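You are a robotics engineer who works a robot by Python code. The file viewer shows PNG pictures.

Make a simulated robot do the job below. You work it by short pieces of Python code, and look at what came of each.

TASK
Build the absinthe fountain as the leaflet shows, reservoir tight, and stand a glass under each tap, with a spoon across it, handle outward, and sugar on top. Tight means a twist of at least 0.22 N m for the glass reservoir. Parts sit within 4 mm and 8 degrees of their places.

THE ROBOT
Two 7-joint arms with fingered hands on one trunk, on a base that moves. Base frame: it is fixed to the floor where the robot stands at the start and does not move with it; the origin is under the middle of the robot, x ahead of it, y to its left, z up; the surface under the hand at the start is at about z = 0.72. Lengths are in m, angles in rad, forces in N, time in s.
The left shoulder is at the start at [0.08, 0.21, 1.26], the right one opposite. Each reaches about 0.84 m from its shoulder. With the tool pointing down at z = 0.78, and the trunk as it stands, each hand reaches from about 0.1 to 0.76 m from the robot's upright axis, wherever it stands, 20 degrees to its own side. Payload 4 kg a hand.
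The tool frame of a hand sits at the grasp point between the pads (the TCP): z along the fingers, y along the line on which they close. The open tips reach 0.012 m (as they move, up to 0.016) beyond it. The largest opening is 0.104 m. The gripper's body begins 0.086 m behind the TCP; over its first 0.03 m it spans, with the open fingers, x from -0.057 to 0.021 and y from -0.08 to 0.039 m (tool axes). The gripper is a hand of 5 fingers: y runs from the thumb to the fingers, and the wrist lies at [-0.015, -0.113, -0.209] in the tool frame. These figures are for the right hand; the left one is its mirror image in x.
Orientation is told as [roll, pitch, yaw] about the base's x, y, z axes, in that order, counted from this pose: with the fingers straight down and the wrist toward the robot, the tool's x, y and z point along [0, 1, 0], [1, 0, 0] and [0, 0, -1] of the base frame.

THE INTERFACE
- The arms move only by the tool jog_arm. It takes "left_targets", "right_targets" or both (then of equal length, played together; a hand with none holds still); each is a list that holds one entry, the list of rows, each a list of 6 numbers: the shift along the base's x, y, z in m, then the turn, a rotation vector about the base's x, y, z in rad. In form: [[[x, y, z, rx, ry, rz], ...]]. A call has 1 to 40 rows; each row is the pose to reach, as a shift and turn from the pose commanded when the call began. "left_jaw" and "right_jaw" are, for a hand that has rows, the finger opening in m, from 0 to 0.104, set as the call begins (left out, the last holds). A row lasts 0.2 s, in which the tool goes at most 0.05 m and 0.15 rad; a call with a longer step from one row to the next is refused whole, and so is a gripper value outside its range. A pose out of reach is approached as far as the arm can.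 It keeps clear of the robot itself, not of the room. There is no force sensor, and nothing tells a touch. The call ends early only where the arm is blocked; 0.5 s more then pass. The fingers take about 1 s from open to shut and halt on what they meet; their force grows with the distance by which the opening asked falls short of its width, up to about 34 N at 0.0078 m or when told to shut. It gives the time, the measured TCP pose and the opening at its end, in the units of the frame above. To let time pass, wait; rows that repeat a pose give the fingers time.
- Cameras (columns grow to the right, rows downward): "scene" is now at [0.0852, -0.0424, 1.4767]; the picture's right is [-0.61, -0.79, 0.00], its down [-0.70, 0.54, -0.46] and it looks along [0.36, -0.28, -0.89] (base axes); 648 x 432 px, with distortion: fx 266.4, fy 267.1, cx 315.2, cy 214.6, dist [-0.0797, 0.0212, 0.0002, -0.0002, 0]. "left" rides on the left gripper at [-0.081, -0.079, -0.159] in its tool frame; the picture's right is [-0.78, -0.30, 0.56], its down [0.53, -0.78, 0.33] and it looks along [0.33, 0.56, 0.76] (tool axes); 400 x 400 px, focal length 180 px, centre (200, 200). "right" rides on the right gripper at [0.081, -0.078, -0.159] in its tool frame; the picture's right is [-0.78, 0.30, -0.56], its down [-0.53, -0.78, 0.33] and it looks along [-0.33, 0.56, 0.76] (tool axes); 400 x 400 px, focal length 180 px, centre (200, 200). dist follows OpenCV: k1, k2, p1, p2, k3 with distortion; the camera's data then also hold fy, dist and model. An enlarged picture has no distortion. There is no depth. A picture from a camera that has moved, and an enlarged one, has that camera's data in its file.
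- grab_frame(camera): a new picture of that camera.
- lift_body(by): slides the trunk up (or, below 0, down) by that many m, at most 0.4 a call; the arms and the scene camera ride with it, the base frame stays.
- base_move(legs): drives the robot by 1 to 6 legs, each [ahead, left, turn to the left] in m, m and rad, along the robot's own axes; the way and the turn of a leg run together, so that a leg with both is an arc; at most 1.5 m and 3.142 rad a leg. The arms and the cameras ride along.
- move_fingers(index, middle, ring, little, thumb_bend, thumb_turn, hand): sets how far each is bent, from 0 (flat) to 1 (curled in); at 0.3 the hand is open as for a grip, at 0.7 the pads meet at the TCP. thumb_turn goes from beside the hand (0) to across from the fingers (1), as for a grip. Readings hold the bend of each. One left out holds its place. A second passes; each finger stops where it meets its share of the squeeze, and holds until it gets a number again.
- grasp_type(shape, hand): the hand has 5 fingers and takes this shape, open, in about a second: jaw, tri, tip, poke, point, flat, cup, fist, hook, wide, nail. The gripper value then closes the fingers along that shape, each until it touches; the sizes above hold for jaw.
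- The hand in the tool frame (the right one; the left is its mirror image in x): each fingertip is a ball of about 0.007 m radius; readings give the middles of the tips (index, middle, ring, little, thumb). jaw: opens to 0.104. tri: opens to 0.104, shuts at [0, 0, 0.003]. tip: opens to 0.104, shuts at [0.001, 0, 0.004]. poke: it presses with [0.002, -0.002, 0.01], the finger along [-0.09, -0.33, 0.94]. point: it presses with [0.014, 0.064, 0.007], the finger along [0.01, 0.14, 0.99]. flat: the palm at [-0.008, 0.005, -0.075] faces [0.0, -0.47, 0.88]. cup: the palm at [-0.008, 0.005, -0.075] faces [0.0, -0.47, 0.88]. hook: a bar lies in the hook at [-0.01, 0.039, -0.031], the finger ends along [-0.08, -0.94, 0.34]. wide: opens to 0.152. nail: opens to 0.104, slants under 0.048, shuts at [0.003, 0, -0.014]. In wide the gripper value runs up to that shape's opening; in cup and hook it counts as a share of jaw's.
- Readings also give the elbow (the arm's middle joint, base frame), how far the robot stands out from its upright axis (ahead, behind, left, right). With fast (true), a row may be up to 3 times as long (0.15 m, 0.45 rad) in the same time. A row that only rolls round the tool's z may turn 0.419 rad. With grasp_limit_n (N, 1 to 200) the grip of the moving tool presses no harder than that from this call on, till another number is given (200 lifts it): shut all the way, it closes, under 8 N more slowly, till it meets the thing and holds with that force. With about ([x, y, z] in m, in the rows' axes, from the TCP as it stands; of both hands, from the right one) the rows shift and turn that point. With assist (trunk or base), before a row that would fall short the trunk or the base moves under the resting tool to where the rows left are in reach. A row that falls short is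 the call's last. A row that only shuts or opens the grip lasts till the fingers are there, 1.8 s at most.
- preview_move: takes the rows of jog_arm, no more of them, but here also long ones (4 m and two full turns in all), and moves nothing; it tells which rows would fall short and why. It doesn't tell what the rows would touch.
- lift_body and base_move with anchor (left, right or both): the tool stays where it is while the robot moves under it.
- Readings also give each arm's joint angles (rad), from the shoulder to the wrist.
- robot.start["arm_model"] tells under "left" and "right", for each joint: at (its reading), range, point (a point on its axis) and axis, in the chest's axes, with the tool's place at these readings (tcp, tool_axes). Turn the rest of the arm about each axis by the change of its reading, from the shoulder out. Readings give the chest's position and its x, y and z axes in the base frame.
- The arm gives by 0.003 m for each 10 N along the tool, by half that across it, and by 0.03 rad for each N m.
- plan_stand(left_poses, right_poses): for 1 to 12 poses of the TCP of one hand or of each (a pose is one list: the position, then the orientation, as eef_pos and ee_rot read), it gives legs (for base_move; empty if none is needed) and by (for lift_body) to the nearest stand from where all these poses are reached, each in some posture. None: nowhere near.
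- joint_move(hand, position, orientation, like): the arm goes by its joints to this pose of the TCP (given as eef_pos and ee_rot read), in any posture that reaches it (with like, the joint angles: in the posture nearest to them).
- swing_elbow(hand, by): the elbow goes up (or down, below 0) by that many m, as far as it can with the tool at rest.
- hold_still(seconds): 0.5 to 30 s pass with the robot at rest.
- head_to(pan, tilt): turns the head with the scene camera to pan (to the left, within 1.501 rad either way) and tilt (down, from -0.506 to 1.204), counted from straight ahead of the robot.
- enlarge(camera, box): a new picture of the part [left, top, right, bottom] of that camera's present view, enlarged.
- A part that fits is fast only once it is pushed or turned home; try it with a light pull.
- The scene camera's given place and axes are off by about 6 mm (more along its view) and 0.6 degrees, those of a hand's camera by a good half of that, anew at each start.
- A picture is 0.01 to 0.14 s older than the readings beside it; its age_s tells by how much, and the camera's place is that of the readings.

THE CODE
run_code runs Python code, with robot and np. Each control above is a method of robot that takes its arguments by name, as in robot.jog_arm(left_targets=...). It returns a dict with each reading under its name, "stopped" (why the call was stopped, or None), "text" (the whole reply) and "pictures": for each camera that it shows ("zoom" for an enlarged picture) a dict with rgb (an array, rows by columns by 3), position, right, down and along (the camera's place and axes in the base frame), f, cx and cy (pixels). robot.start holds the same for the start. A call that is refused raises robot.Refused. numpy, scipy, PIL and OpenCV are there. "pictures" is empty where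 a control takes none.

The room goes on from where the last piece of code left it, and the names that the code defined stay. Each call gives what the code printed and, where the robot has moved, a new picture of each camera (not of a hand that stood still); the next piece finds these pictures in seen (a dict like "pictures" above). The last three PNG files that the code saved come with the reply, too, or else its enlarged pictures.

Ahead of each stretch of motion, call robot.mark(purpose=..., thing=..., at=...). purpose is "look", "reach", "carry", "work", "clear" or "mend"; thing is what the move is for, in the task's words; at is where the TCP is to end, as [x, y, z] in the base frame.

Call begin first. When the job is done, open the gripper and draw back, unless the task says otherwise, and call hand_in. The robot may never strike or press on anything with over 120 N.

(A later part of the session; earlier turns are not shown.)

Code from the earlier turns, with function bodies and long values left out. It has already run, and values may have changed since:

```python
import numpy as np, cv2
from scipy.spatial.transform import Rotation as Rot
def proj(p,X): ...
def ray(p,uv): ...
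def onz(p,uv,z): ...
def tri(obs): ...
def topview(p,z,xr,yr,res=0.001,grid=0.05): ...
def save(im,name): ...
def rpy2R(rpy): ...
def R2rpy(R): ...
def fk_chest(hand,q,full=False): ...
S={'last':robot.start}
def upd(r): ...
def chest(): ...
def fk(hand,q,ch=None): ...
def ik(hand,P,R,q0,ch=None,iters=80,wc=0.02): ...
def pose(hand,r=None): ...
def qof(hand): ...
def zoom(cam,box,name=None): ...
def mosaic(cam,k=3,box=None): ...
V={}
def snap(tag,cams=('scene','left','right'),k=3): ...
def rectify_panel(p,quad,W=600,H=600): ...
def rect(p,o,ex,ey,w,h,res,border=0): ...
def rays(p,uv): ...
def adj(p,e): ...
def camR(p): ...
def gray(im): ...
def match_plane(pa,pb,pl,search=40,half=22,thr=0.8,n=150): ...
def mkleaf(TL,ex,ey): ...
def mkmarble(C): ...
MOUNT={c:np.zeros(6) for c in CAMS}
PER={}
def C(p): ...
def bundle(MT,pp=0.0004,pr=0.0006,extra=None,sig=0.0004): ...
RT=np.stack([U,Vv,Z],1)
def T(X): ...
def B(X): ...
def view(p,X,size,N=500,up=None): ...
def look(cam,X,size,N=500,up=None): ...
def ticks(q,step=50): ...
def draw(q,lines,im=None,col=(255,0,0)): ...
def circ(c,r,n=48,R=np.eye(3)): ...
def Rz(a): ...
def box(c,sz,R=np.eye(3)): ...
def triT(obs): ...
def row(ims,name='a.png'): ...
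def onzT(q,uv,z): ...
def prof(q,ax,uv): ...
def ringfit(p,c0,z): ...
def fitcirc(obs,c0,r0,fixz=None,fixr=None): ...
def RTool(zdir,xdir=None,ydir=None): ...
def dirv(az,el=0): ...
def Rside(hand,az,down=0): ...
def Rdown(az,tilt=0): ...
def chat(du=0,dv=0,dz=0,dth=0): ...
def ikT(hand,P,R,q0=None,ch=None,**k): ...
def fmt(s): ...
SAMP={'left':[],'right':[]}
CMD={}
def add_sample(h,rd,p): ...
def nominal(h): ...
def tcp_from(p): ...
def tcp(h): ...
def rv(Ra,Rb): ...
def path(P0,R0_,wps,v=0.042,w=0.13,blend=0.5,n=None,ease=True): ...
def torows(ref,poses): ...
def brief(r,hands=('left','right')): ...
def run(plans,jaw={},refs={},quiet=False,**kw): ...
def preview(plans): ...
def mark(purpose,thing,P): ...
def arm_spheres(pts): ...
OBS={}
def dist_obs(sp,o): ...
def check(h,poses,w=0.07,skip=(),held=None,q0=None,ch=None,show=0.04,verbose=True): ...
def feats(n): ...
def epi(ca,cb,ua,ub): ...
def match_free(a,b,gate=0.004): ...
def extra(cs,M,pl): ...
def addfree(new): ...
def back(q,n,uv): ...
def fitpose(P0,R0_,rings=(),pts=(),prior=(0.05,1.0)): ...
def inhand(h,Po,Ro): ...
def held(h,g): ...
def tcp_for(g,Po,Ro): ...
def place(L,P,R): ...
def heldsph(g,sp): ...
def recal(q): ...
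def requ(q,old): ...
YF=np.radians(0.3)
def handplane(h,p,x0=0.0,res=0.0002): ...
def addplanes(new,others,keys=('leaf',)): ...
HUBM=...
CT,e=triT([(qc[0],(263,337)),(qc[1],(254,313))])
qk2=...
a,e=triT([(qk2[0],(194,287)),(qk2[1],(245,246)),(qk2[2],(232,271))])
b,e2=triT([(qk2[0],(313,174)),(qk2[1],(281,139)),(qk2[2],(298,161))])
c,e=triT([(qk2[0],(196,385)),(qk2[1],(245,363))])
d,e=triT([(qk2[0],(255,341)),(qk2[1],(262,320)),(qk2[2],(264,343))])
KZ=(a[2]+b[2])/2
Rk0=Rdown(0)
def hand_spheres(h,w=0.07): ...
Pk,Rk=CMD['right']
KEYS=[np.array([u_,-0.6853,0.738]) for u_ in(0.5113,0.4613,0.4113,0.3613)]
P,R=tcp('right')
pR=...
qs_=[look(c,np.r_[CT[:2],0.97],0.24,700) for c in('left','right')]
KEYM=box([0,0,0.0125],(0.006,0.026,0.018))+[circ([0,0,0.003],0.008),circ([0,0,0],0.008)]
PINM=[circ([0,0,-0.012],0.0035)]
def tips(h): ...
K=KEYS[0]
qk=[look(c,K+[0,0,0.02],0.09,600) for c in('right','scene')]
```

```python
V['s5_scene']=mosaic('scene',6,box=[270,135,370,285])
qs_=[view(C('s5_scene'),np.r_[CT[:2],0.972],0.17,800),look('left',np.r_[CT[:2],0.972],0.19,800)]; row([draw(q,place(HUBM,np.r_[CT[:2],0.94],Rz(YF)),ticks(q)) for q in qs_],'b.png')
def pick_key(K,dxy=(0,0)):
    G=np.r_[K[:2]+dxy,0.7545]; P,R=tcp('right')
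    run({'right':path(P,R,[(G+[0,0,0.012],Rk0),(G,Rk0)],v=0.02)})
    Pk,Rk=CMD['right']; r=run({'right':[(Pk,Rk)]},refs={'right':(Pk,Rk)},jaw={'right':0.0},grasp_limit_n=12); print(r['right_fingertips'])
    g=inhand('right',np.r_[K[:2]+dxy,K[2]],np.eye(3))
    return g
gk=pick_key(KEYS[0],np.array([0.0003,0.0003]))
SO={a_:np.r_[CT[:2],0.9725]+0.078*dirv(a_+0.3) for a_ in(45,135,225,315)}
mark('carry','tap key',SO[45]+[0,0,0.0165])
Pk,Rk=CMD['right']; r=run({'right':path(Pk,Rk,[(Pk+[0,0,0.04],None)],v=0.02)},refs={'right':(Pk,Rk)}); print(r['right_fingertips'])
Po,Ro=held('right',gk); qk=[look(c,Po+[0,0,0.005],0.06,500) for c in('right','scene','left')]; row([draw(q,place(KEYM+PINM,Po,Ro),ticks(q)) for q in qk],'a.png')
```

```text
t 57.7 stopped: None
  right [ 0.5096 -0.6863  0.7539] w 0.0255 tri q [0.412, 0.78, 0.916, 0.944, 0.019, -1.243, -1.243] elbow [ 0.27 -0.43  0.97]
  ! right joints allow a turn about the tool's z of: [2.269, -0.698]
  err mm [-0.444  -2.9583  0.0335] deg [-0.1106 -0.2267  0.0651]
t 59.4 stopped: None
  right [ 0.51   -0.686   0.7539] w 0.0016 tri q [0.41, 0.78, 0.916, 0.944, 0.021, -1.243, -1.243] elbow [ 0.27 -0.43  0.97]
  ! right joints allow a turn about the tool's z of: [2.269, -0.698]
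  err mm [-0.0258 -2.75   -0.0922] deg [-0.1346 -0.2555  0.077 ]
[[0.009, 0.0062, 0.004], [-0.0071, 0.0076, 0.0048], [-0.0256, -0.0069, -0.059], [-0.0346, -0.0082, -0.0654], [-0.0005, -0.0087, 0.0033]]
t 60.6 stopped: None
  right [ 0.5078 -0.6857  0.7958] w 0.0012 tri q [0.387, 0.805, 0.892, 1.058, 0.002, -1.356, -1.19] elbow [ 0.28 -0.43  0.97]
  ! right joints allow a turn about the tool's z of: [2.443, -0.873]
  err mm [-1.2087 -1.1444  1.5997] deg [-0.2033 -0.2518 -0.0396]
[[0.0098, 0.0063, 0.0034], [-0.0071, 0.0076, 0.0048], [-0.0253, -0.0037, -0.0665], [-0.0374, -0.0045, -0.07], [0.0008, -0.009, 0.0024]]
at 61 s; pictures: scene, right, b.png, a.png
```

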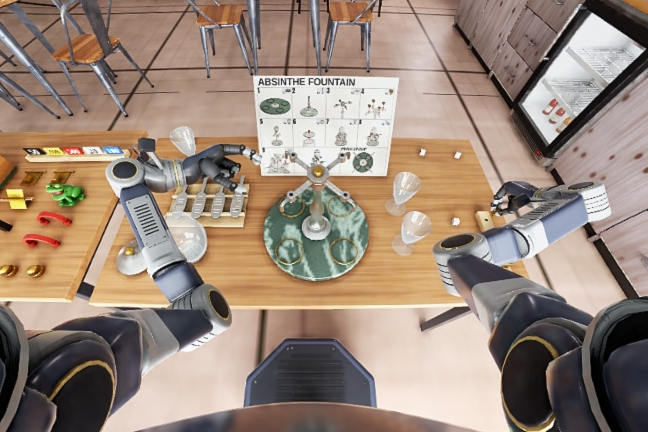

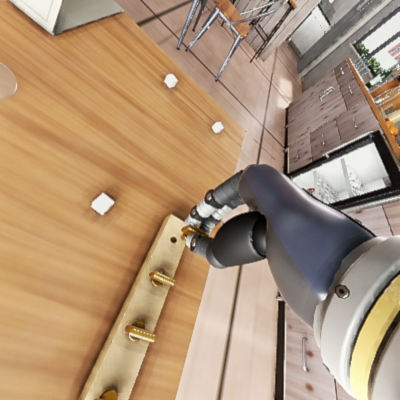

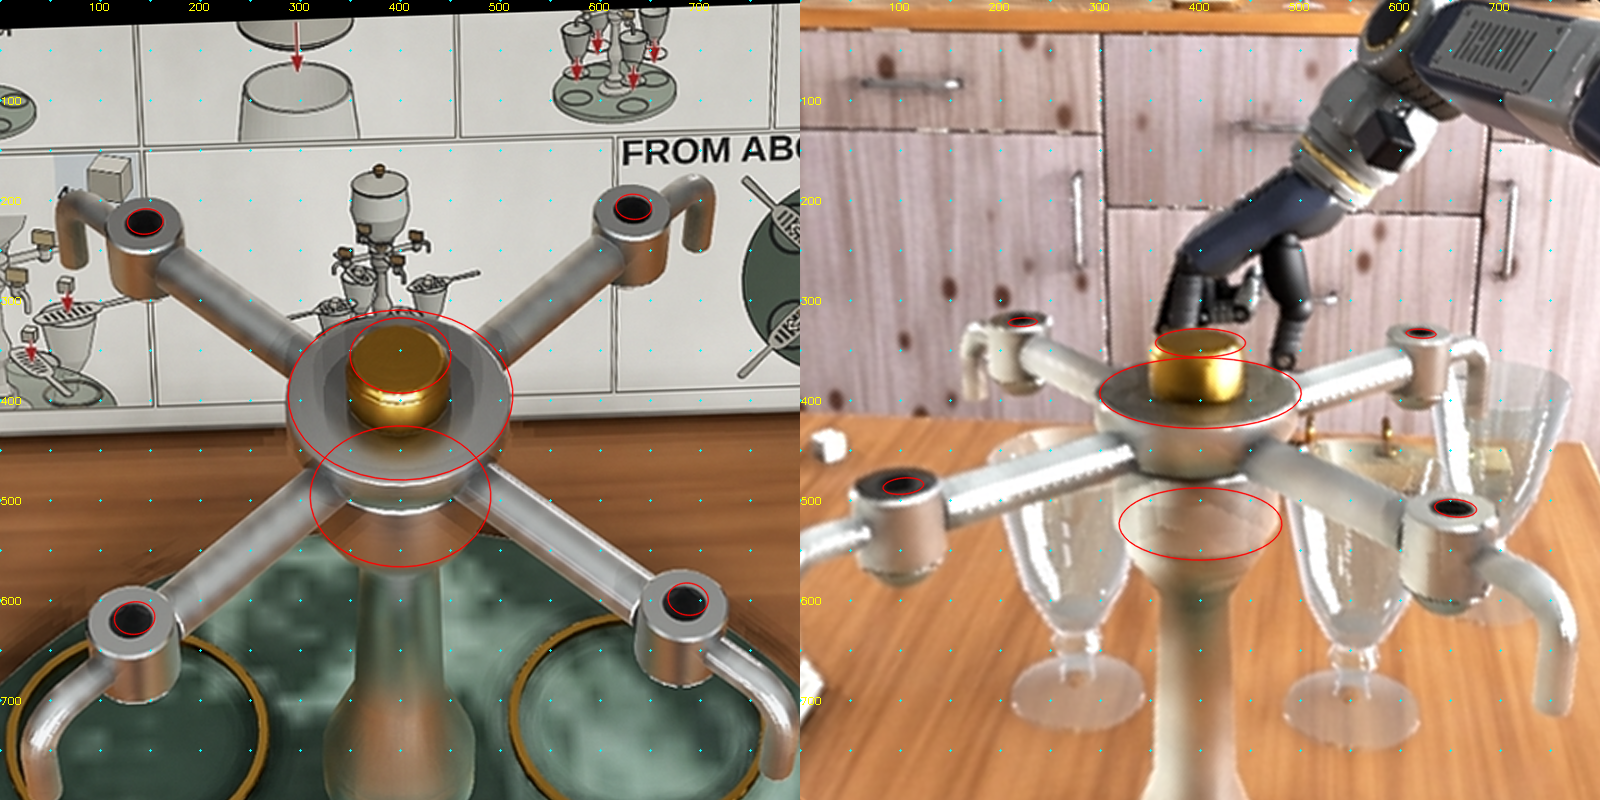

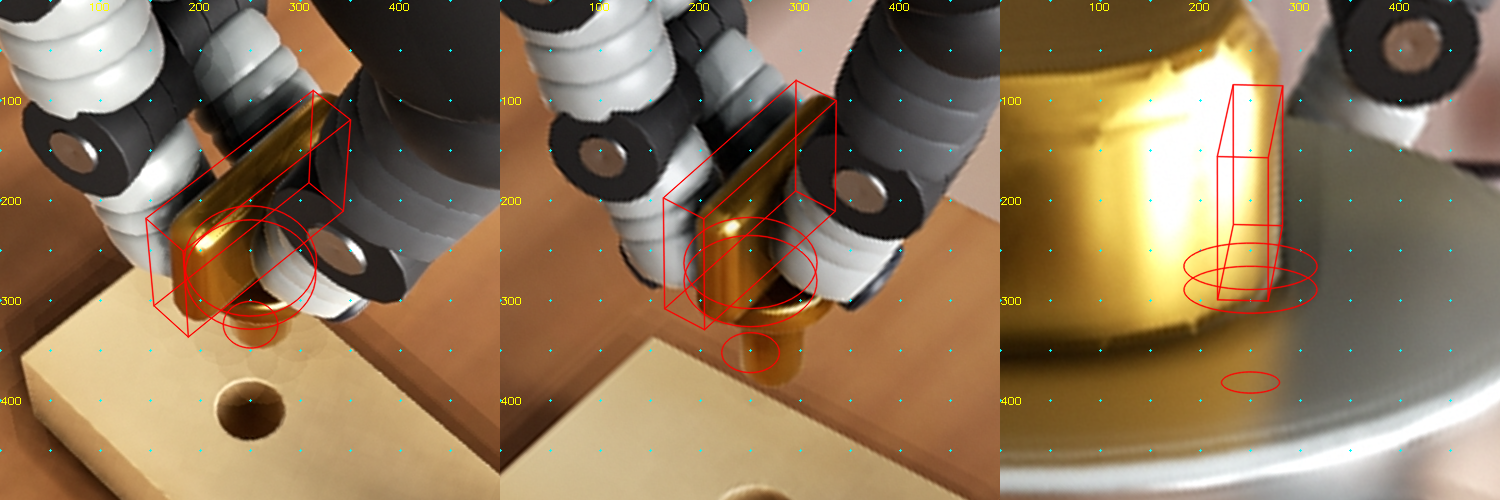

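```python
def fuse(p,rd=None):
    h=p['cam']; P1,R1=tcp_from(p); P2,R2=pose(h,rd); P2=T(P2); R2=RT.T@R2
    return (P1+P2)/2,Rot.from_matrix([R1,R2]).mean().as_matrix()
def tcp(h):
    p=robot.grab_frame(camera=h)['pictures'][h]; p['cam']=h; return fuse(p)
def C(p):
    if isinstance(p,str): return adj(V[p],MOUNT[V[p]['cam']]+PER.get(p,0))
    if p['cam']!='scene':
        P,R=fuse(p,p.get('rd')); t,Rn=nominal(p['cam']); p=dict(p); p['position']=B(P+R@t); p['right'],p['down'],p['along']=(RT@R@Rn).T
    return adj(p,MOUNT[p['cam']])
for h in('left','right'): print(h,len(SAMP[h]),nominal(h)[0],np.std([s[0] for s in SAMP[h]],0))
gk=(np.array([0.0,-0.001,0.0165]),Rk0.T)
def hover_key(a_,gk,up=0.022):
    P,R=tcp('right'); w=tcp_for(gk,SO[a_]+[0,0,up],np.eye(3))
    return path(P,R,[([P[0],-0.65,0.90],Rk0),([w[0][0],-0.36,1.035],Rk0),([w[0][0],w[0][1]-0.015,1.04],w[1]),w],blend=0.4)
hk=heldsph(gk,[[0,0,-0.008,0.006],[0,0.008,0.012,0.009],[0,-0.008,0.012,0.009]])
pR=hover_key(45,gk); check('right',pR,w=0.006,held=hk,skip=('keys',)); preview({'right':pR})
```

```text
left 2 [-0.0813 -0.0789 -0.1576] [0.0004 0.0002 0.0003]
right 2 [ 0.0806 -0.0796 -0.1584] [0.0008 0.0008 0.0001]
right 19 rows; ik err 0.000 max dq 0.19 marg 0.23 | end q=[-1.28  1.36  1.21  1.47 -1.23 -1.26 -0.11] ep=0.000 er=0.00 marg=0.59 elbow=[ 0.15 -0.07  1.12] wrist=[ 0.43 -0.13  1.22]
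   near: ['arm45/held 6mm r18 s0', 'spout45/held 24mm r18 s0', 'arm45/hand 25mm r18 s16', 'spout45/hand 32mm r18 s0', 'arm315/held 33mm r14 s0', 'hub/held 36mm r15 s0']
19 rows: every row is in reach
right fingertips at the last pose, as now bent (base frame): [[0.456, -0.319, 1.006], [0.45, -0.337, 1.005], [0.432, -0.347, 1.075], [0.426, -0.358, 1.079], [0.438, -0.321, 1.006]]
at 61 s; pictures: scene
```

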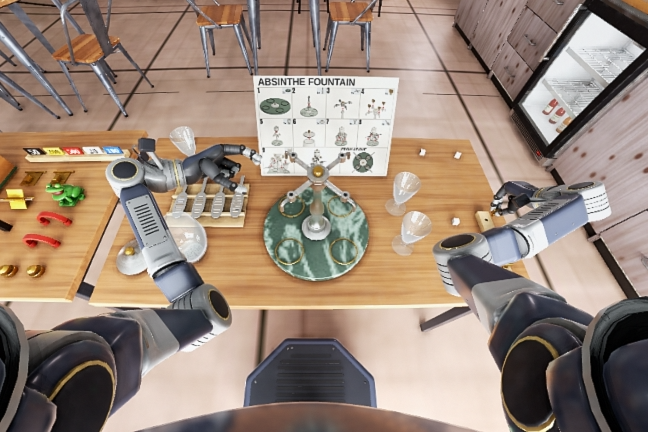

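```python
for n in('s2_left','s3_left','s4_left','s4_right'): add_sample(V[n]['cam'],V[n]['rd'],V[n])
MX=np.diag([-1,1,1.])
def nominal(h):
    o='left' if h=='right' else 'right'
    ts=[s[0] for s in SAMP[h]]+[MX@s[0] for s in SAMP[o]]+[np.array([0.081*(1 if h=='right' else -1),-0.0785,-0.159])]*2
    Rs=[s[1] for s in SAMP[h]]+[MX@s[1]@MX for s in SAMP[o]]
    return np.mean(ts,0),Rot.from_matrix(Rs).mean().as_matrix()
_run=run
def run(plans,jaw={},refs={},quiet=False,**kw):
    n=max(len(p) for p in plans.values()); a={}
    for h,p in plans.items():
        ref=refs.get(h) or tcp(h); a[h+'_targets']=[torows(ref,list(p)+[p[-1]]*(n-len(p)))]
        if h in jaw: a[h+'_jaw']=float(jaw[h])
    r=upd(robot.jog_arm(**a,**kw))
    for h,p in plans.items():
        CMD[h]=p[-1]
        if n>2: add_sample(h,r,robot.grab_frame(camera=h)['pictures'][h])
    if r['stopped']: print('STOPPED',r['stopped'])
    if not quiet:
        for h,p in plans.items():
            P,R=tcp(h); print('t',r['t'],h,P,'w',r[h+'_width'],'err mm',np.round((P-p[-1][0])*1e3,1),'deg',np.round(np.degrees(rv(p[-1][1],R)),1),'q',np.round(r[h+'_joint angles'],2))
    known=('t:','left_','right_','trunk travel','robot x','stands out','chest','head pan','left joints allow','right joints allow')
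    for ln in r['text'].splitlines():
        if not ln.startswith(known): print('  !',ln)
    return r
print(nominal('right')); add_sample('right',S['last'],robot.grab_frame(camera='right')['pictures']['right'])
pR=hover_key(45,gk); r=run({'right':pR})
def show_key(a_,gk,size=0.06):
    Po,Ro=held('right',gk); X=SO[a_]+[0,0,0.014]
    qk=[look(c,X,size,600) for c in('right','left','scene')]
    row([draw(q,place(KEYM+PINM,Po,Ro)+[circ(SO[a_],0.004)],ticks(q)) for q in qk],'a.png'); print('key',Po-SO[a_]); return qk
qk=show_key(45,gk)
```

```text
(array([ 0.081 , -0.0785, -0.1583]), array([[-0.7758, -0.5348, -0.3348],
       [ 0.2956, -0.7769,  0.5559],
       [-0.5574,  0.3323,  0.7608]]))
t 65.6 right [ 0.5429 -0.1109  1.0105] w 0.0012 err mm [ 2.5 -0.8 -0.5] deg [ 0.2  0.1 -0. ] q [-0.87  0.96  0.43  1.47 -0.64 -1.69  0.2 ]
key [ 0.0024 -0.0007  0.0215]
at 66 s; pictures: scene, right, a.png
```

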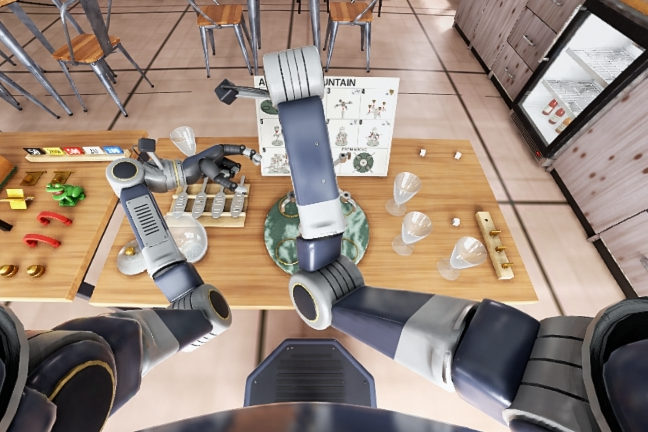

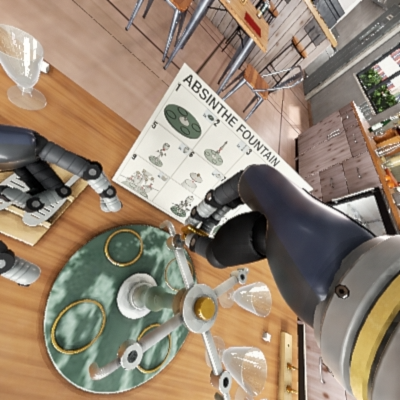

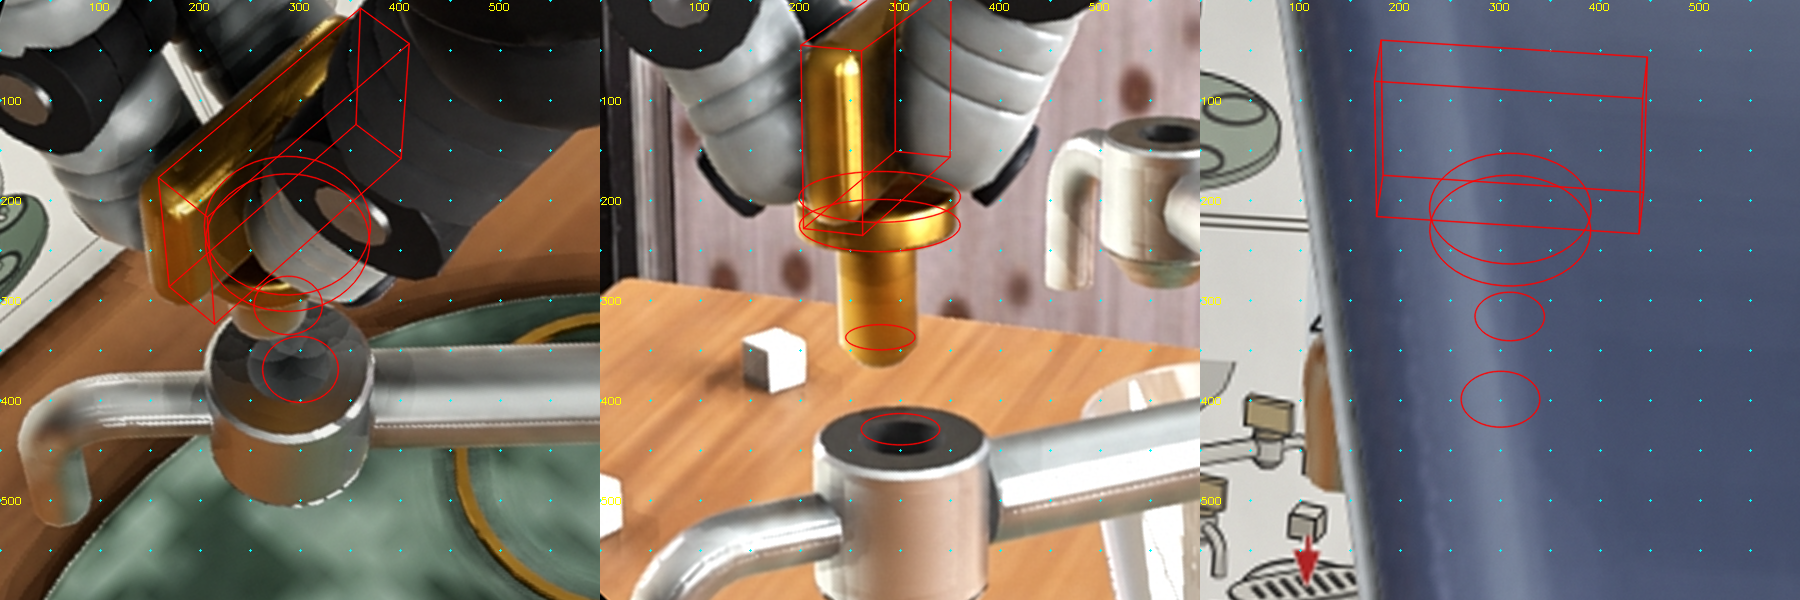

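```python
def key_offset(qk,pin,hole):
    a,e=triT(list(zip(qk,pin))); b,e2=triT(list(zip(qk,hole))); print('pin',a,e,'hole',b,e2,'move',(b-a)*1e3); return b-a
d=key_offset(qk,[(269,308),(278,340)],[(290,367),(301,434)])
Pk,Rk=CMD['right']; r=run({'right':path(Pk,Rk,[(Pk+[d[0],d[1],d[2]+0.004],None)],n=3)},refs={'right':(Pk,Rk)})
def show_key2(a_,size=0.04,cams=('right','left')):
    X=SO[a_]+[0,0,0.008]; qk=[look(c,X,size,500) for c in cams]; row([ticks(q) for q in qk],'a.png'); return qk
qk=show_key2(45)
```

```text
pin [ 0.5421 -0.1091  0.9825] [0.6517 0.6517] hole [ 0.5398 -0.1097  0.9722] [0.6179 0.6179] move [ -2.2637  -0.6219 -10.2459]
t 66.6 right [ 0.5416 -0.112   1.0034] w 0.0012 err mm [ 3.4 -1.3 -1.4] deg [0.2 0.  0. ] q [-0.88  0.94  0.43  1.48 -0.64 -1.68  0.21]
at 67 s; pictures: scene, right, a.png
```

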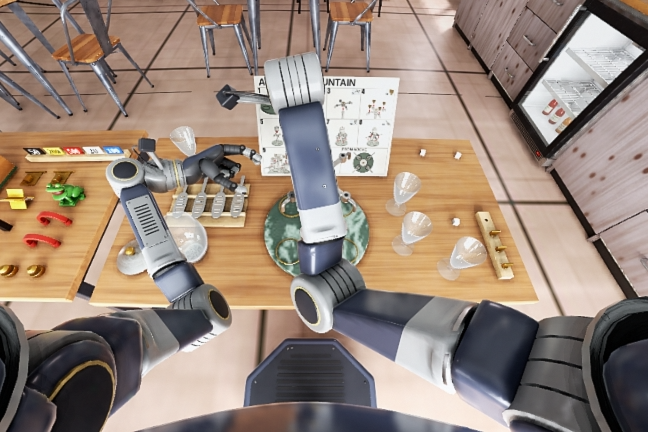

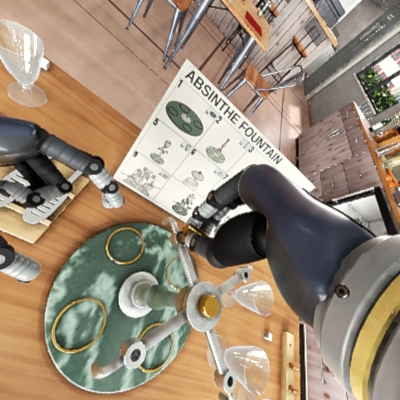

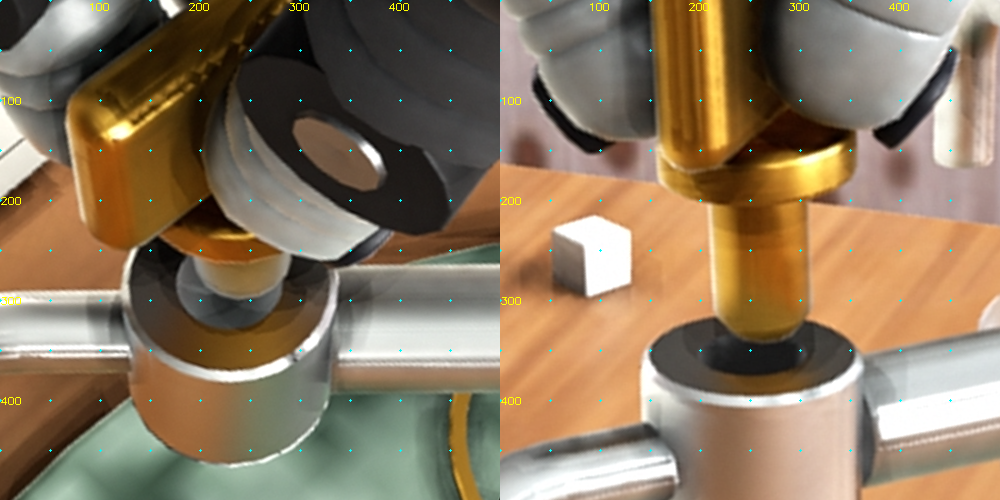

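```python
def lateral(qk,dpx,X):
    """horizontal move that shifts X by dpx pixels to the right in each view"""
    A=np.array([T(q['right'])[:2] for q in qk]); b=np.array([d*np.linalg.norm(X-T(q['position']))/q['f'] for q,d in zip(qk,dpx)])
    m=np.linalg.lstsq(A,b,rcond=None)[0]; print('lateral mm',m*1e3,'cond %.1f'%np.linalg.cond(A)); return m
m=lateral(qk,[-11,-9],SO[45])
mark('work','tap key',SO[45]+[0,0,0.0165])
Pk,Rk=CMD['right']; r=run({'right':path(Pk,Rk,[(Pk+[m[0],m[1],-0.002],None),(Pk+[m[0],m[1],-0.0165],None)],n=5,blend=0.2)},refs={'right':(Pk,Rk)})
qk=show_key2(45,0.05)
```

```text
lateral mm [0.4906 0.7974] cond 4.5
t 67.9 right [ 0.5407 -0.1108  0.9866] w 0.002 err mm [ 2.  -0.9 -1.6] deg [0.2 0.1 0. ] q [-0.88  0.9   0.44  1.48 -0.62 -1.65  0.22]
at 68 s; pictures: scene, right, a.png
```

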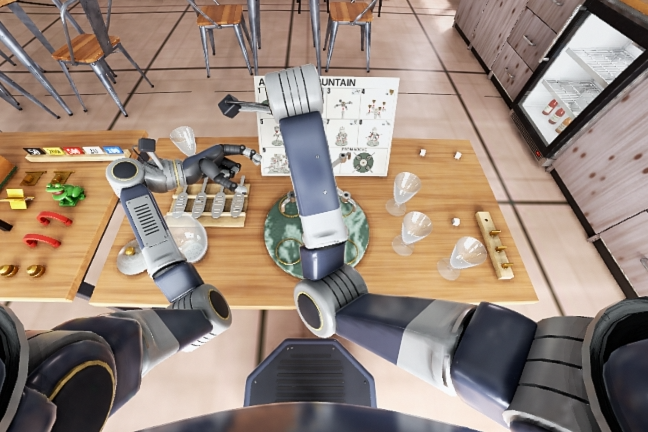

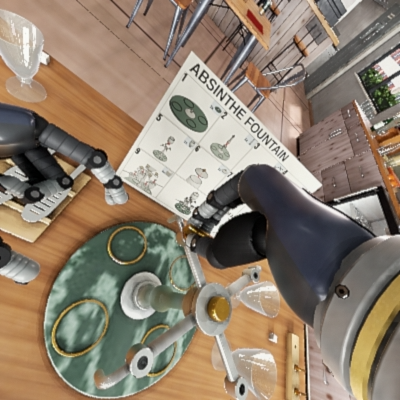

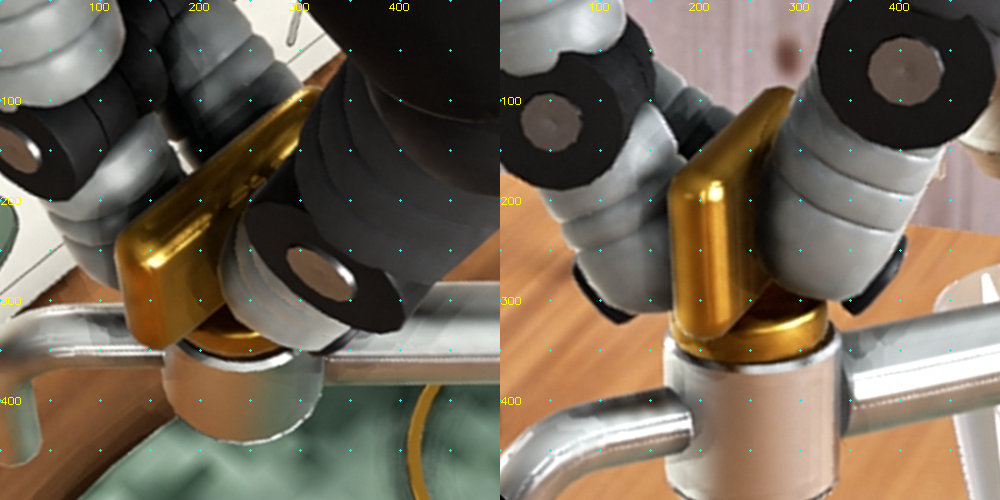

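```python
Pk,Rk=CMD['right']; r=run({'right':[(Pk+[0,0,-0.002],Rk)]},refs={'right':(Pk,Rk)})
def release_and_next(K,a_):
    OBS['key%d'%a_]=('box',SO[a_]+[0,0,0.011],(0.008,0.026,0.022),np.eye(3))
    mark('clear','tap key',SO[a_]+[0,0,0.06])
    Pk,Rk=CMD['right']; run({'right':[(Pk+[0,0,0.001],Rk)]},refs={'right':(Pk,Rk)},jaw={'right':0.026},quiet=True)
    P,R=tcp('right')
    p=path(P,R,[(P+[0,0,0.055],None),([P[0],min(P[1]-0.1,-0.33),1.04],Rk0),([K[0],-0.64,0.90],Rk0),(np.r_[K[:2],0.81],Rk0),(np.r_[K[:2],0.782],Rk0)],blend=0.4)
    check('right',p,w=0.026,show=0.03); return p
pR=release_and_next(KEYS[1],45)
```

```text
t 68.3 right [ 0.5406 -0.1103  0.9857] w 0.0021 err mm [ 2.  -0.3 -0.6] deg [ 0.2 -0.   0. ] q [-0.88  0.89  0.44  1.48 -0.62 -1.65  0.23]
right 20 rows; ik err 0.000 max dq 0.17 marg 0.38 | end q=[ 0.26  1.01  1.5   1.16 -0.37 -1.37 -1.57] ep=0.000 er=0.00 marg=0.64 elbow=[ 0.33 -0.4   1.03] wrist=[ 0.35 -0.7   0.99]
   near: ['key45/hand 6mm r0 s16', 'keys/hand 8mm r19 s16', 'arm45/hand 11mm r0 s0', 'spout45/hand 17mm r0 s0']
at 69 s; pictures: scene, right
```

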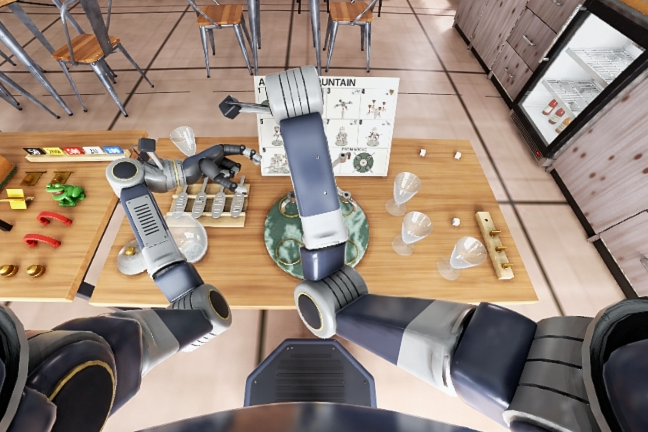

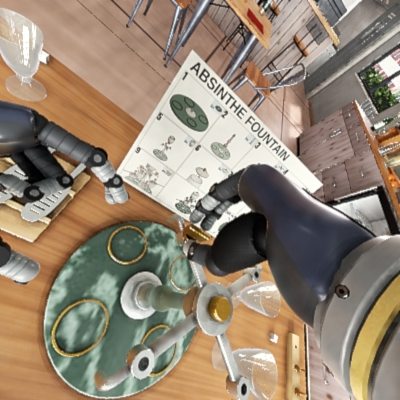

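```python
K=KEYS[1]; mark('reach','tap key',np.r_[K[:2],0.7545]); r=run({'right':pR})
qk=[look(c,K+[0,0,0.02],0.08,450) for c in('right','scene')]; q3=look('scene',np.r_[CT[:2],0.98],0.2,450)
row([draw(q,place(KEYM,K,np.eye(3))+tips('right'),ticks(q)) for q in qk]+[q3['rgb']],'a.png')
```

```text
t 74.5 right [ 0.4595 -0.6854  0.7808] w 0.0277 err mm [-1.8 -0.1 -1.2] deg [-0.1  0.   0.1] q [ 0.38  0.72  0.96  1.18  0.04 -1.43 -1.28]
at 75 s; pictures: scene, right, a.png
```

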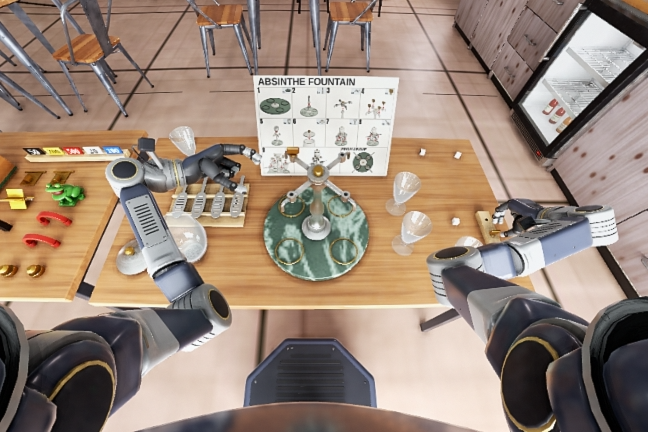

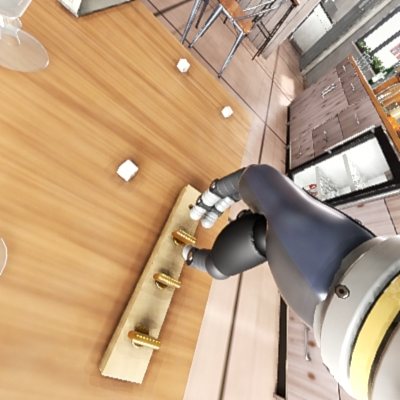

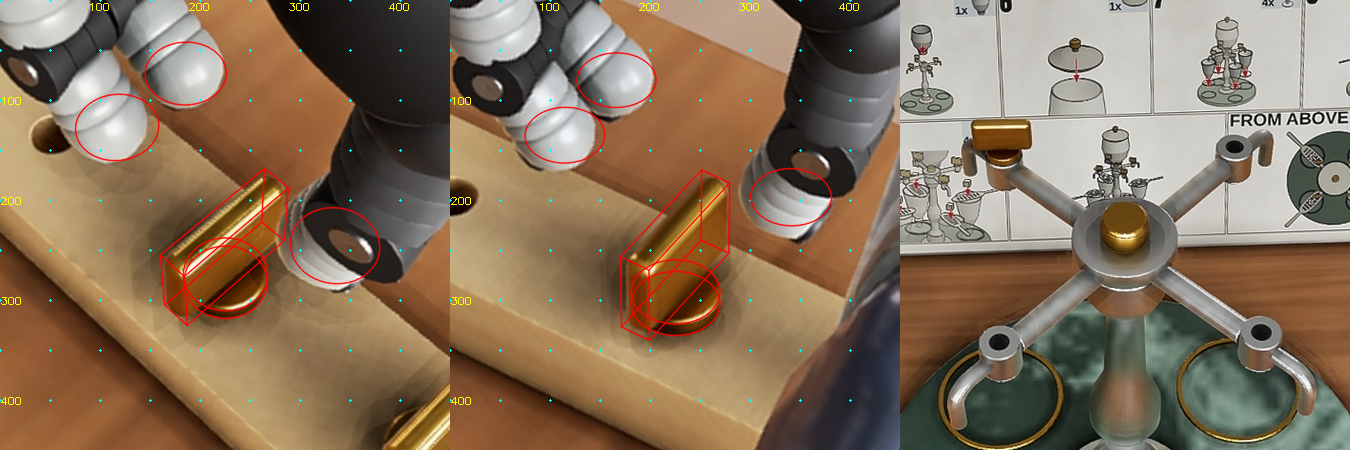

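```python
def key_trip(K,a_):
    pick_key(K,np.array([0.0008,0.0]))
    mark('carry','tap key',SO[a_]+[0,0,0.0165])
    P,R=tcp('right'); w=tcp_for(gk,SO[a_]+[-0.001,0,0.0205],np.eye(3))
    p=path(P,R,[(P+[0,0,0.06],None),([P[0],-0.655,0.90],Rk0),([w[0][0],-0.37,1.035],Rk0),([w[0][0],w[0][1]-0.015,1.04],w[1]),w],blend=0.4)
    check('right',p,w=0.006,held=hk,skip=('keys',),show=0.03); return p
pR=key_trip(KEYS[1],135)
```

```text
t 75.3 right [ 0.461  -0.6838  0.7556] w 0.0277 err mm [-1.1  1.5  1.1] deg [-0.   0.1  0. ] q [ 0.38  0.69  0.97  1.13  0.06 -1.36 -1.3 ]
t 77.2 right [ 0.4612 -0.6835  0.7557] w 0.0033 err mm [-0.9  1.8  1.2] deg [-0.1  0.  -0. ] q [ 0.38  0.69  0.97  1.13  0.06 -1.36 -1.3 ]
[[0.0083, 0.0076, 0.0038], [-0.0085, 0.0074, 0.004], [-0.0243, -0.0067, -0.0602], [-0.036, -0.0066, -0.0656], [-0.0004, -0.0088, 0.0017]]
right 20 rows; ik err 0.000 max dq 0.29 marg 0.05 | end q=[-1.57  1.16  1.1   1.83 -1.2  -1.46 -0.07] ep=0.000 er=0.00 marg=0.30 elbow=[ 0.06 -0.09  1.06] wrist=[ 0.32 -0.13  1.22]
   near: ['arm135/held 4mm r19 s0', 'table/held 15mm r0 s0', 'spout135/held 22mm r19 s0', 'arm135/hand 23mm r19 s16']
at 77 s; pictures: scene, right
```

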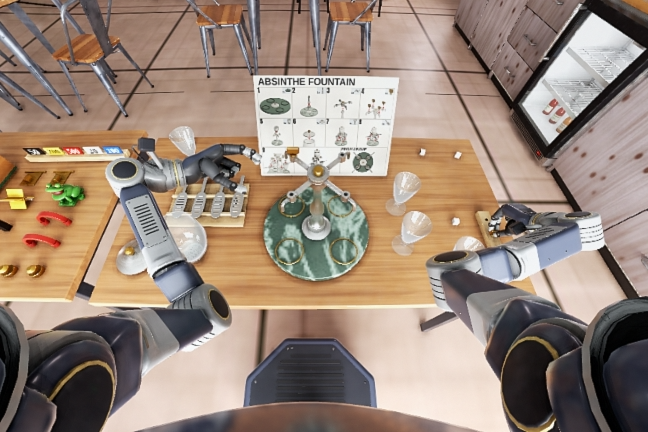

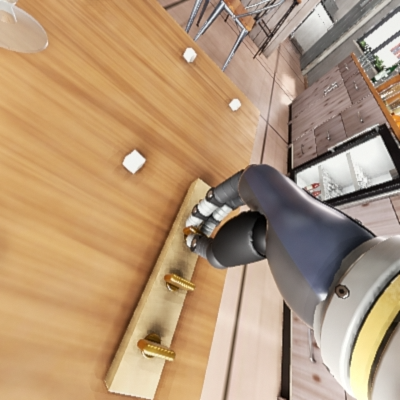

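```python
pv=robot.preview_move(right_targets=[torows(tcp('right'),pR)])['text']; print(pv.splitlines()[0])
if pv.startswith('every row'):
    r=run({'right':pR}); qk=show_key2(135,0.045)
```

```text
every row is in reach
t 82.3 right [ 0.4328 -0.112   1.0101] w 0.0033 err mm [ 3.7 -1.3  0.6] deg [ 0.2 -0.1 -0. ] q [-1.49  1.04  0.96  1.84 -1.09 -1.58 -0.02]
at 82 s; pictures: scene, right, a.png
```

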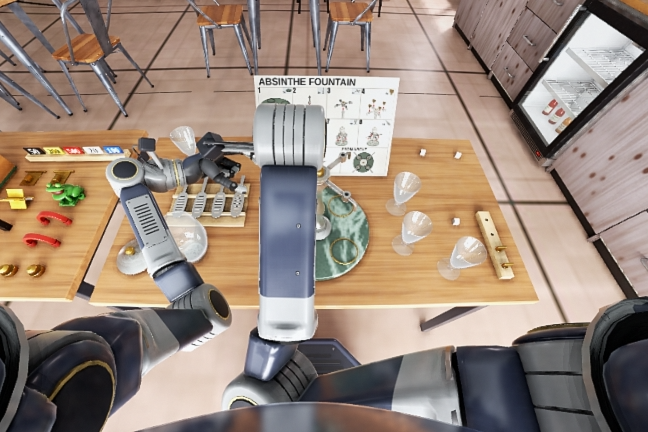

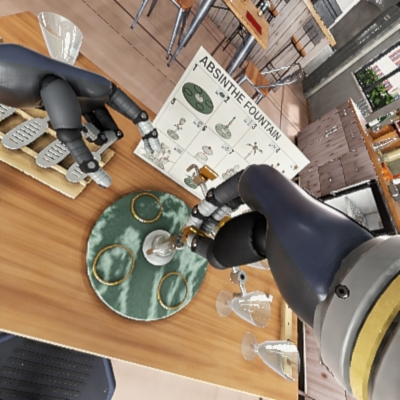

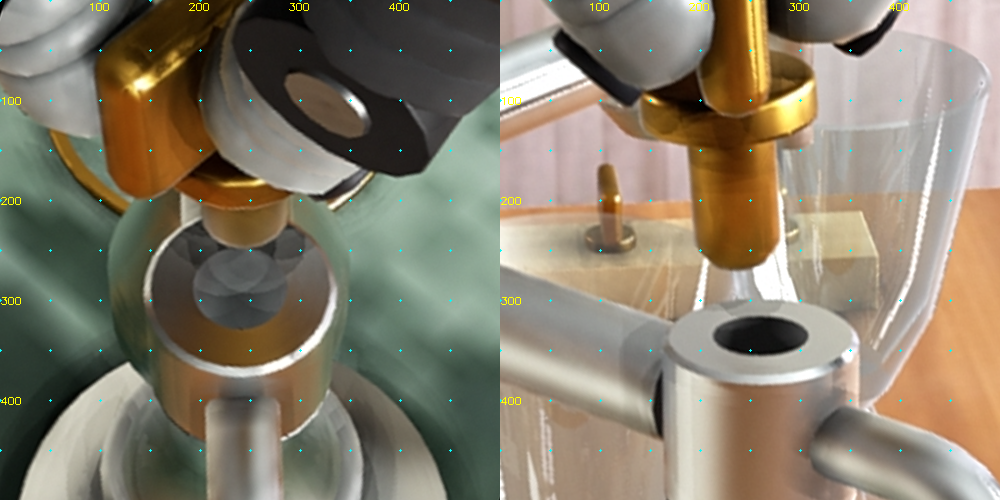

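```python
d=key_offset(qk,[(244,212),(235,238)],[(240,289),(261,335)])
def to_mouth(d):
    Pk,Rk=CMD['right']; return run({'right':path(Pk,Rk,[(Pk+[d[0],d[1],d[2]+0.004],None)],n=2)},refs={'right':(Pk,Rk)})
r=to_mouth(d); qk=show_key2(135,0.04)
```

```text
pin [ 0.431  -0.1123  0.9815] [0.8174 0.8174] hole [ 0.429  -0.1097  0.973 ] [0.9087 0.9087] move [-2.0003  2.5999 -8.5127]
t 83.0 right [ 0.4301 -0.1095  1.0048] w 0.0037 err mm [ 2.9 -1.4 -0.2] deg [ 0.1 -0.1  0. ] q [-1.5   1.03  0.97  1.84 -1.09 -1.57 -0.  ]
at 83 s; pictures: scene, right, a.png
```

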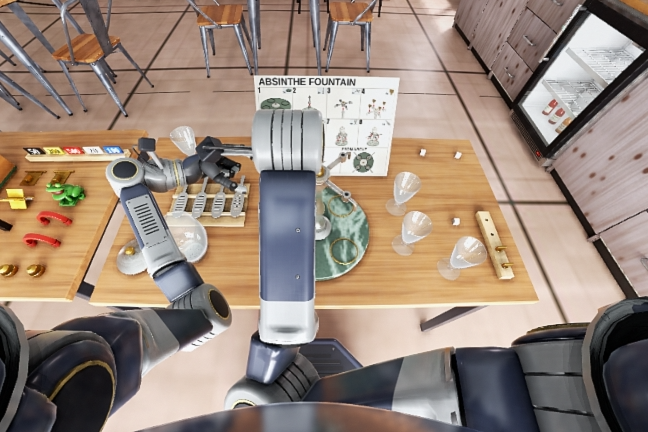

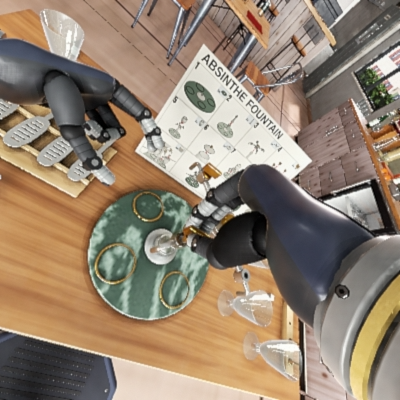

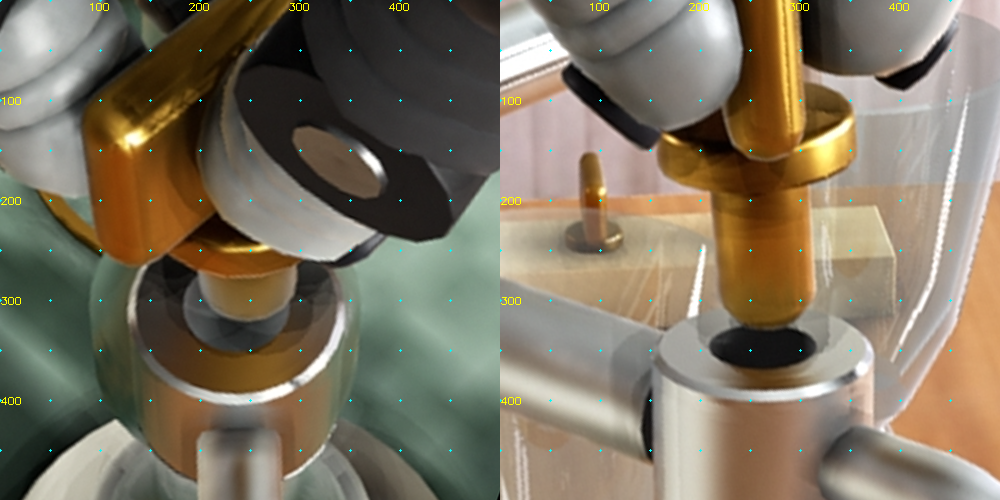

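```python
def insert_key(a_,m,rot=(0,0,0),down=0.0185):
    mark('work','tap key',SO[a_]+[0,0,0.0165])
    Pk,Rk=CMD['right']; Q=Rot.from_rotvec(np.radians(rot)).as_matrix(); tip=np.array([0,0,-0.030]); P1=Pk+tip-Q@tip+np.r_[m,0]
    r=run({'right':[(P1+[0,0,-0.001],Q@Rk)]+path(P1+[0,0,-0.001],Q@Rk,[(P1+[0,0,-down],None)],n=4)},refs={'right':(Pk,Rk)})
    return show_key2(a_,0.05)
m=lateral(qk,[-11,-5],SO[135]); qk=insert_key(135,m,(0,-3.5,0))
```

```text
lateral mm [0.4928 0.7974] cond 2.1
t 84.5 right [ 0.4272 -0.11    0.9874] w 0.0037 err mm [ 1.4 -2.8  1. ] deg [-0.1 -0.2  0. ] q [-1.57  0.92  0.99  1.88 -1.04 -1.5   0.06]
at 84 s; pictures: scene, right, a.png
```

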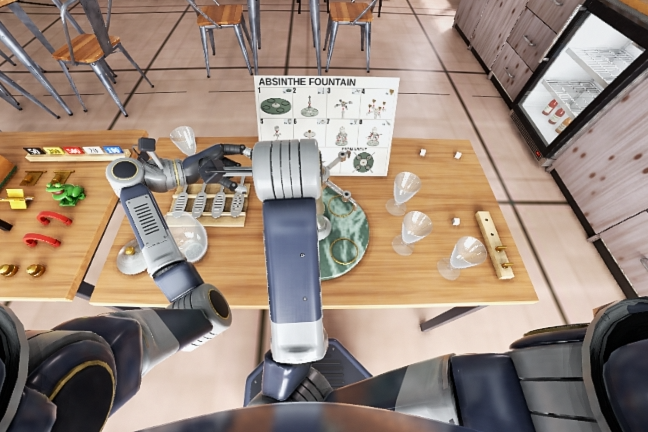

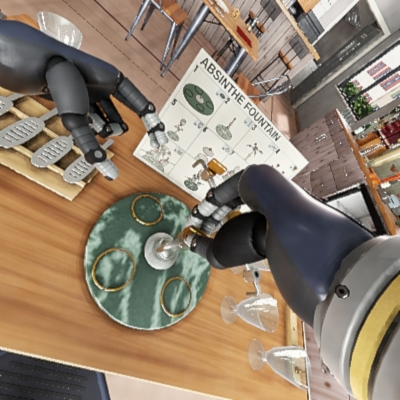

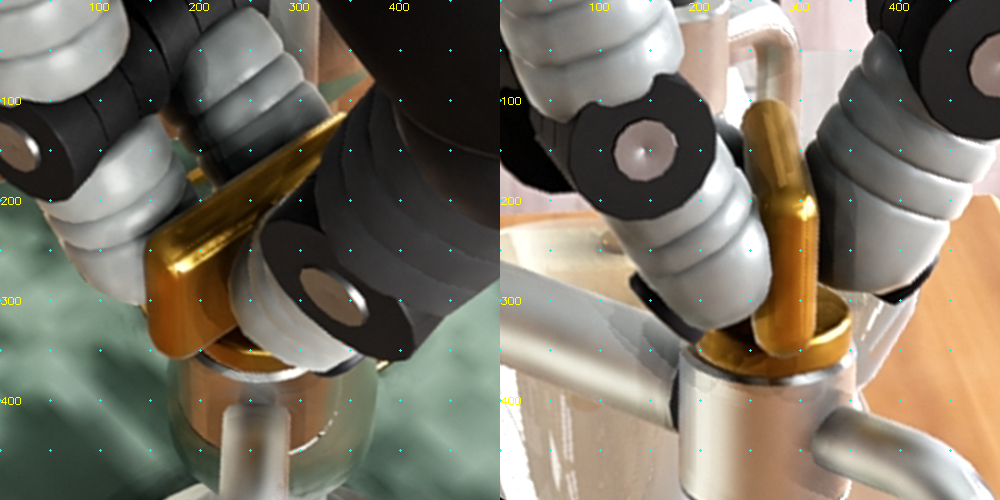

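```python
K=KEYS[2]; pR=release_and_next(K,135)
pv=robot.preview_move(right_targets=[torows(tcp('right'),pR)])['text']; print(pv.splitlines()[0])
if pv.startswith('every row'):
    mark('reach','tap key',np.r_[K[:2],0.7545]); r=run({'right':pR})
    qk=[look(c,K+[0,0,0.02],0.08,450) for c in('right','scene')]; q3=look('scene',np.r_[CT[:2],0.98],0.2,450)
    row([draw(q,place(KEYM,K,np.eye(3))+tips('right'),ticks(q)) for q in qk]+[q3['rgb']],'a.png')
```

```text
right 20 rows; ik err 0.000 max dq 0.21 marg 0.34 | end q=[ 0.26  1.01  1.6   1.3  -0.39 -1.47 -1.71] ep=0.000 er=0.00 marg=0.54 elbow=[ 0.33 -0.4   1.03] wrist=[ 0.3  -0.7   0.99]
   near: ['key135/hand 6mm r0 s0', 'keys/hand 8mm r19 s16', 'arm135/hand 14mm r0 s16', 'spout135/hand 21mm r0 s16', 'hub/hand 29mm r0 s4']
every row is in reach
t 90.6 right [ 0.4127 -0.684   0.7816] w 0.0279 err mm [ 1.4  1.3 -0.4] deg [-0.   0.   0.1] q [ 0.25  0.97  1.56  1.32 -0.34 -1.48 -1.69]
at 91 s; pictures: scene, right, a.png
```

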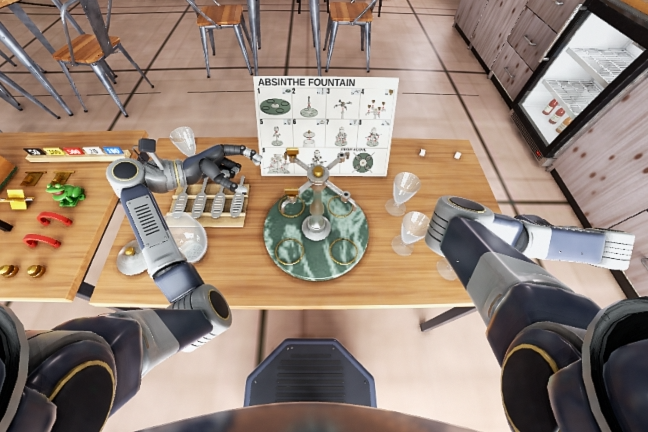

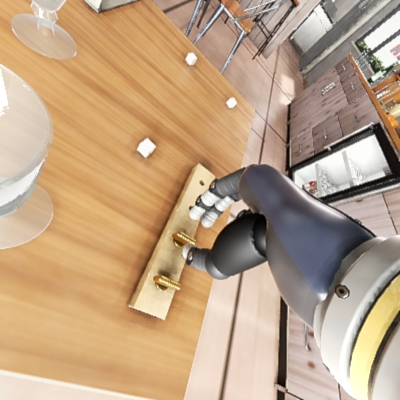

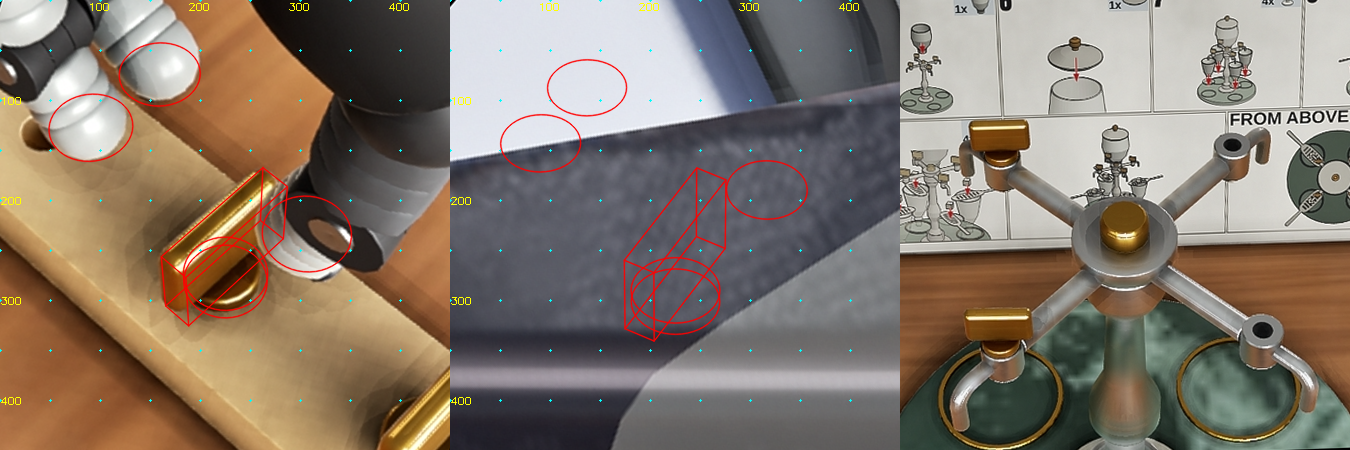

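```python
def go_if_ok(h,p,**kw):
    pv=robot.preview_move(**{h+'_targets':[torows(tcp(h),p)]})['text']
    if not pv.startswith('every row'): print(pv); return None
    return run({h:p},**kw)
pR=key_trip(KEYS[2],315); r=go_if_ok('right',pR); qk=show_key2(315,0.045)
```

```text
t 91.7 right [ 0.4118 -0.6857  0.7544] w 0.0279 err mm [-0.3 -0.4 -0.1] deg [0.  0.1 0.2] q [ 0.27  0.94  1.59  1.25 -0.32 -1.42 -1.71]
t 93.6 right [ 0.4121 -0.6855  0.7543] w 0.0032 err mm [-0.  -0.2 -0.2] deg [ 0.  -0.   0.2] q [ 0.27  0.94  1.59  1.25 -0.32 -1.42 -1.72]
[[0.0082, 0.0061, 0.004], [-0.0096, 0.0064, 0.0029], [-0.0249, -0.0073, -0.0609], [-0.0359, -0.0082, -0.0667], [-0.0009, -0.0105, 0.0022]]
right 18 rows; ik err 0.000 max dq 0.13 marg 0.28 | end q=[-1.16  1.45  1.36  1.68 -1.16 -1.23 -0.52] ep=0.000 er=0.00 marg=0.70 elbow=[ 0.18 -0.08  1.15] wrist=[ 0.43 -0.24  1.22]
   near: ['arm315/held 4mm r17 s0', 'table/held 14mm r0 s0', 'arm315/hand 23mm r17 s16', 'spout315/held 24mm r17 s0']
t 98.4 right [ 0.5406 -0.2195  1.0102] w 0.0021 err mm [0.6 0.9 0.7] deg [-0.1 -0.1 -0.3] q [-1.1   1.23  1.13  1.69 -0.98 -1.43 -0.39]
at 98 s; pictures: scene, right, a.png
```

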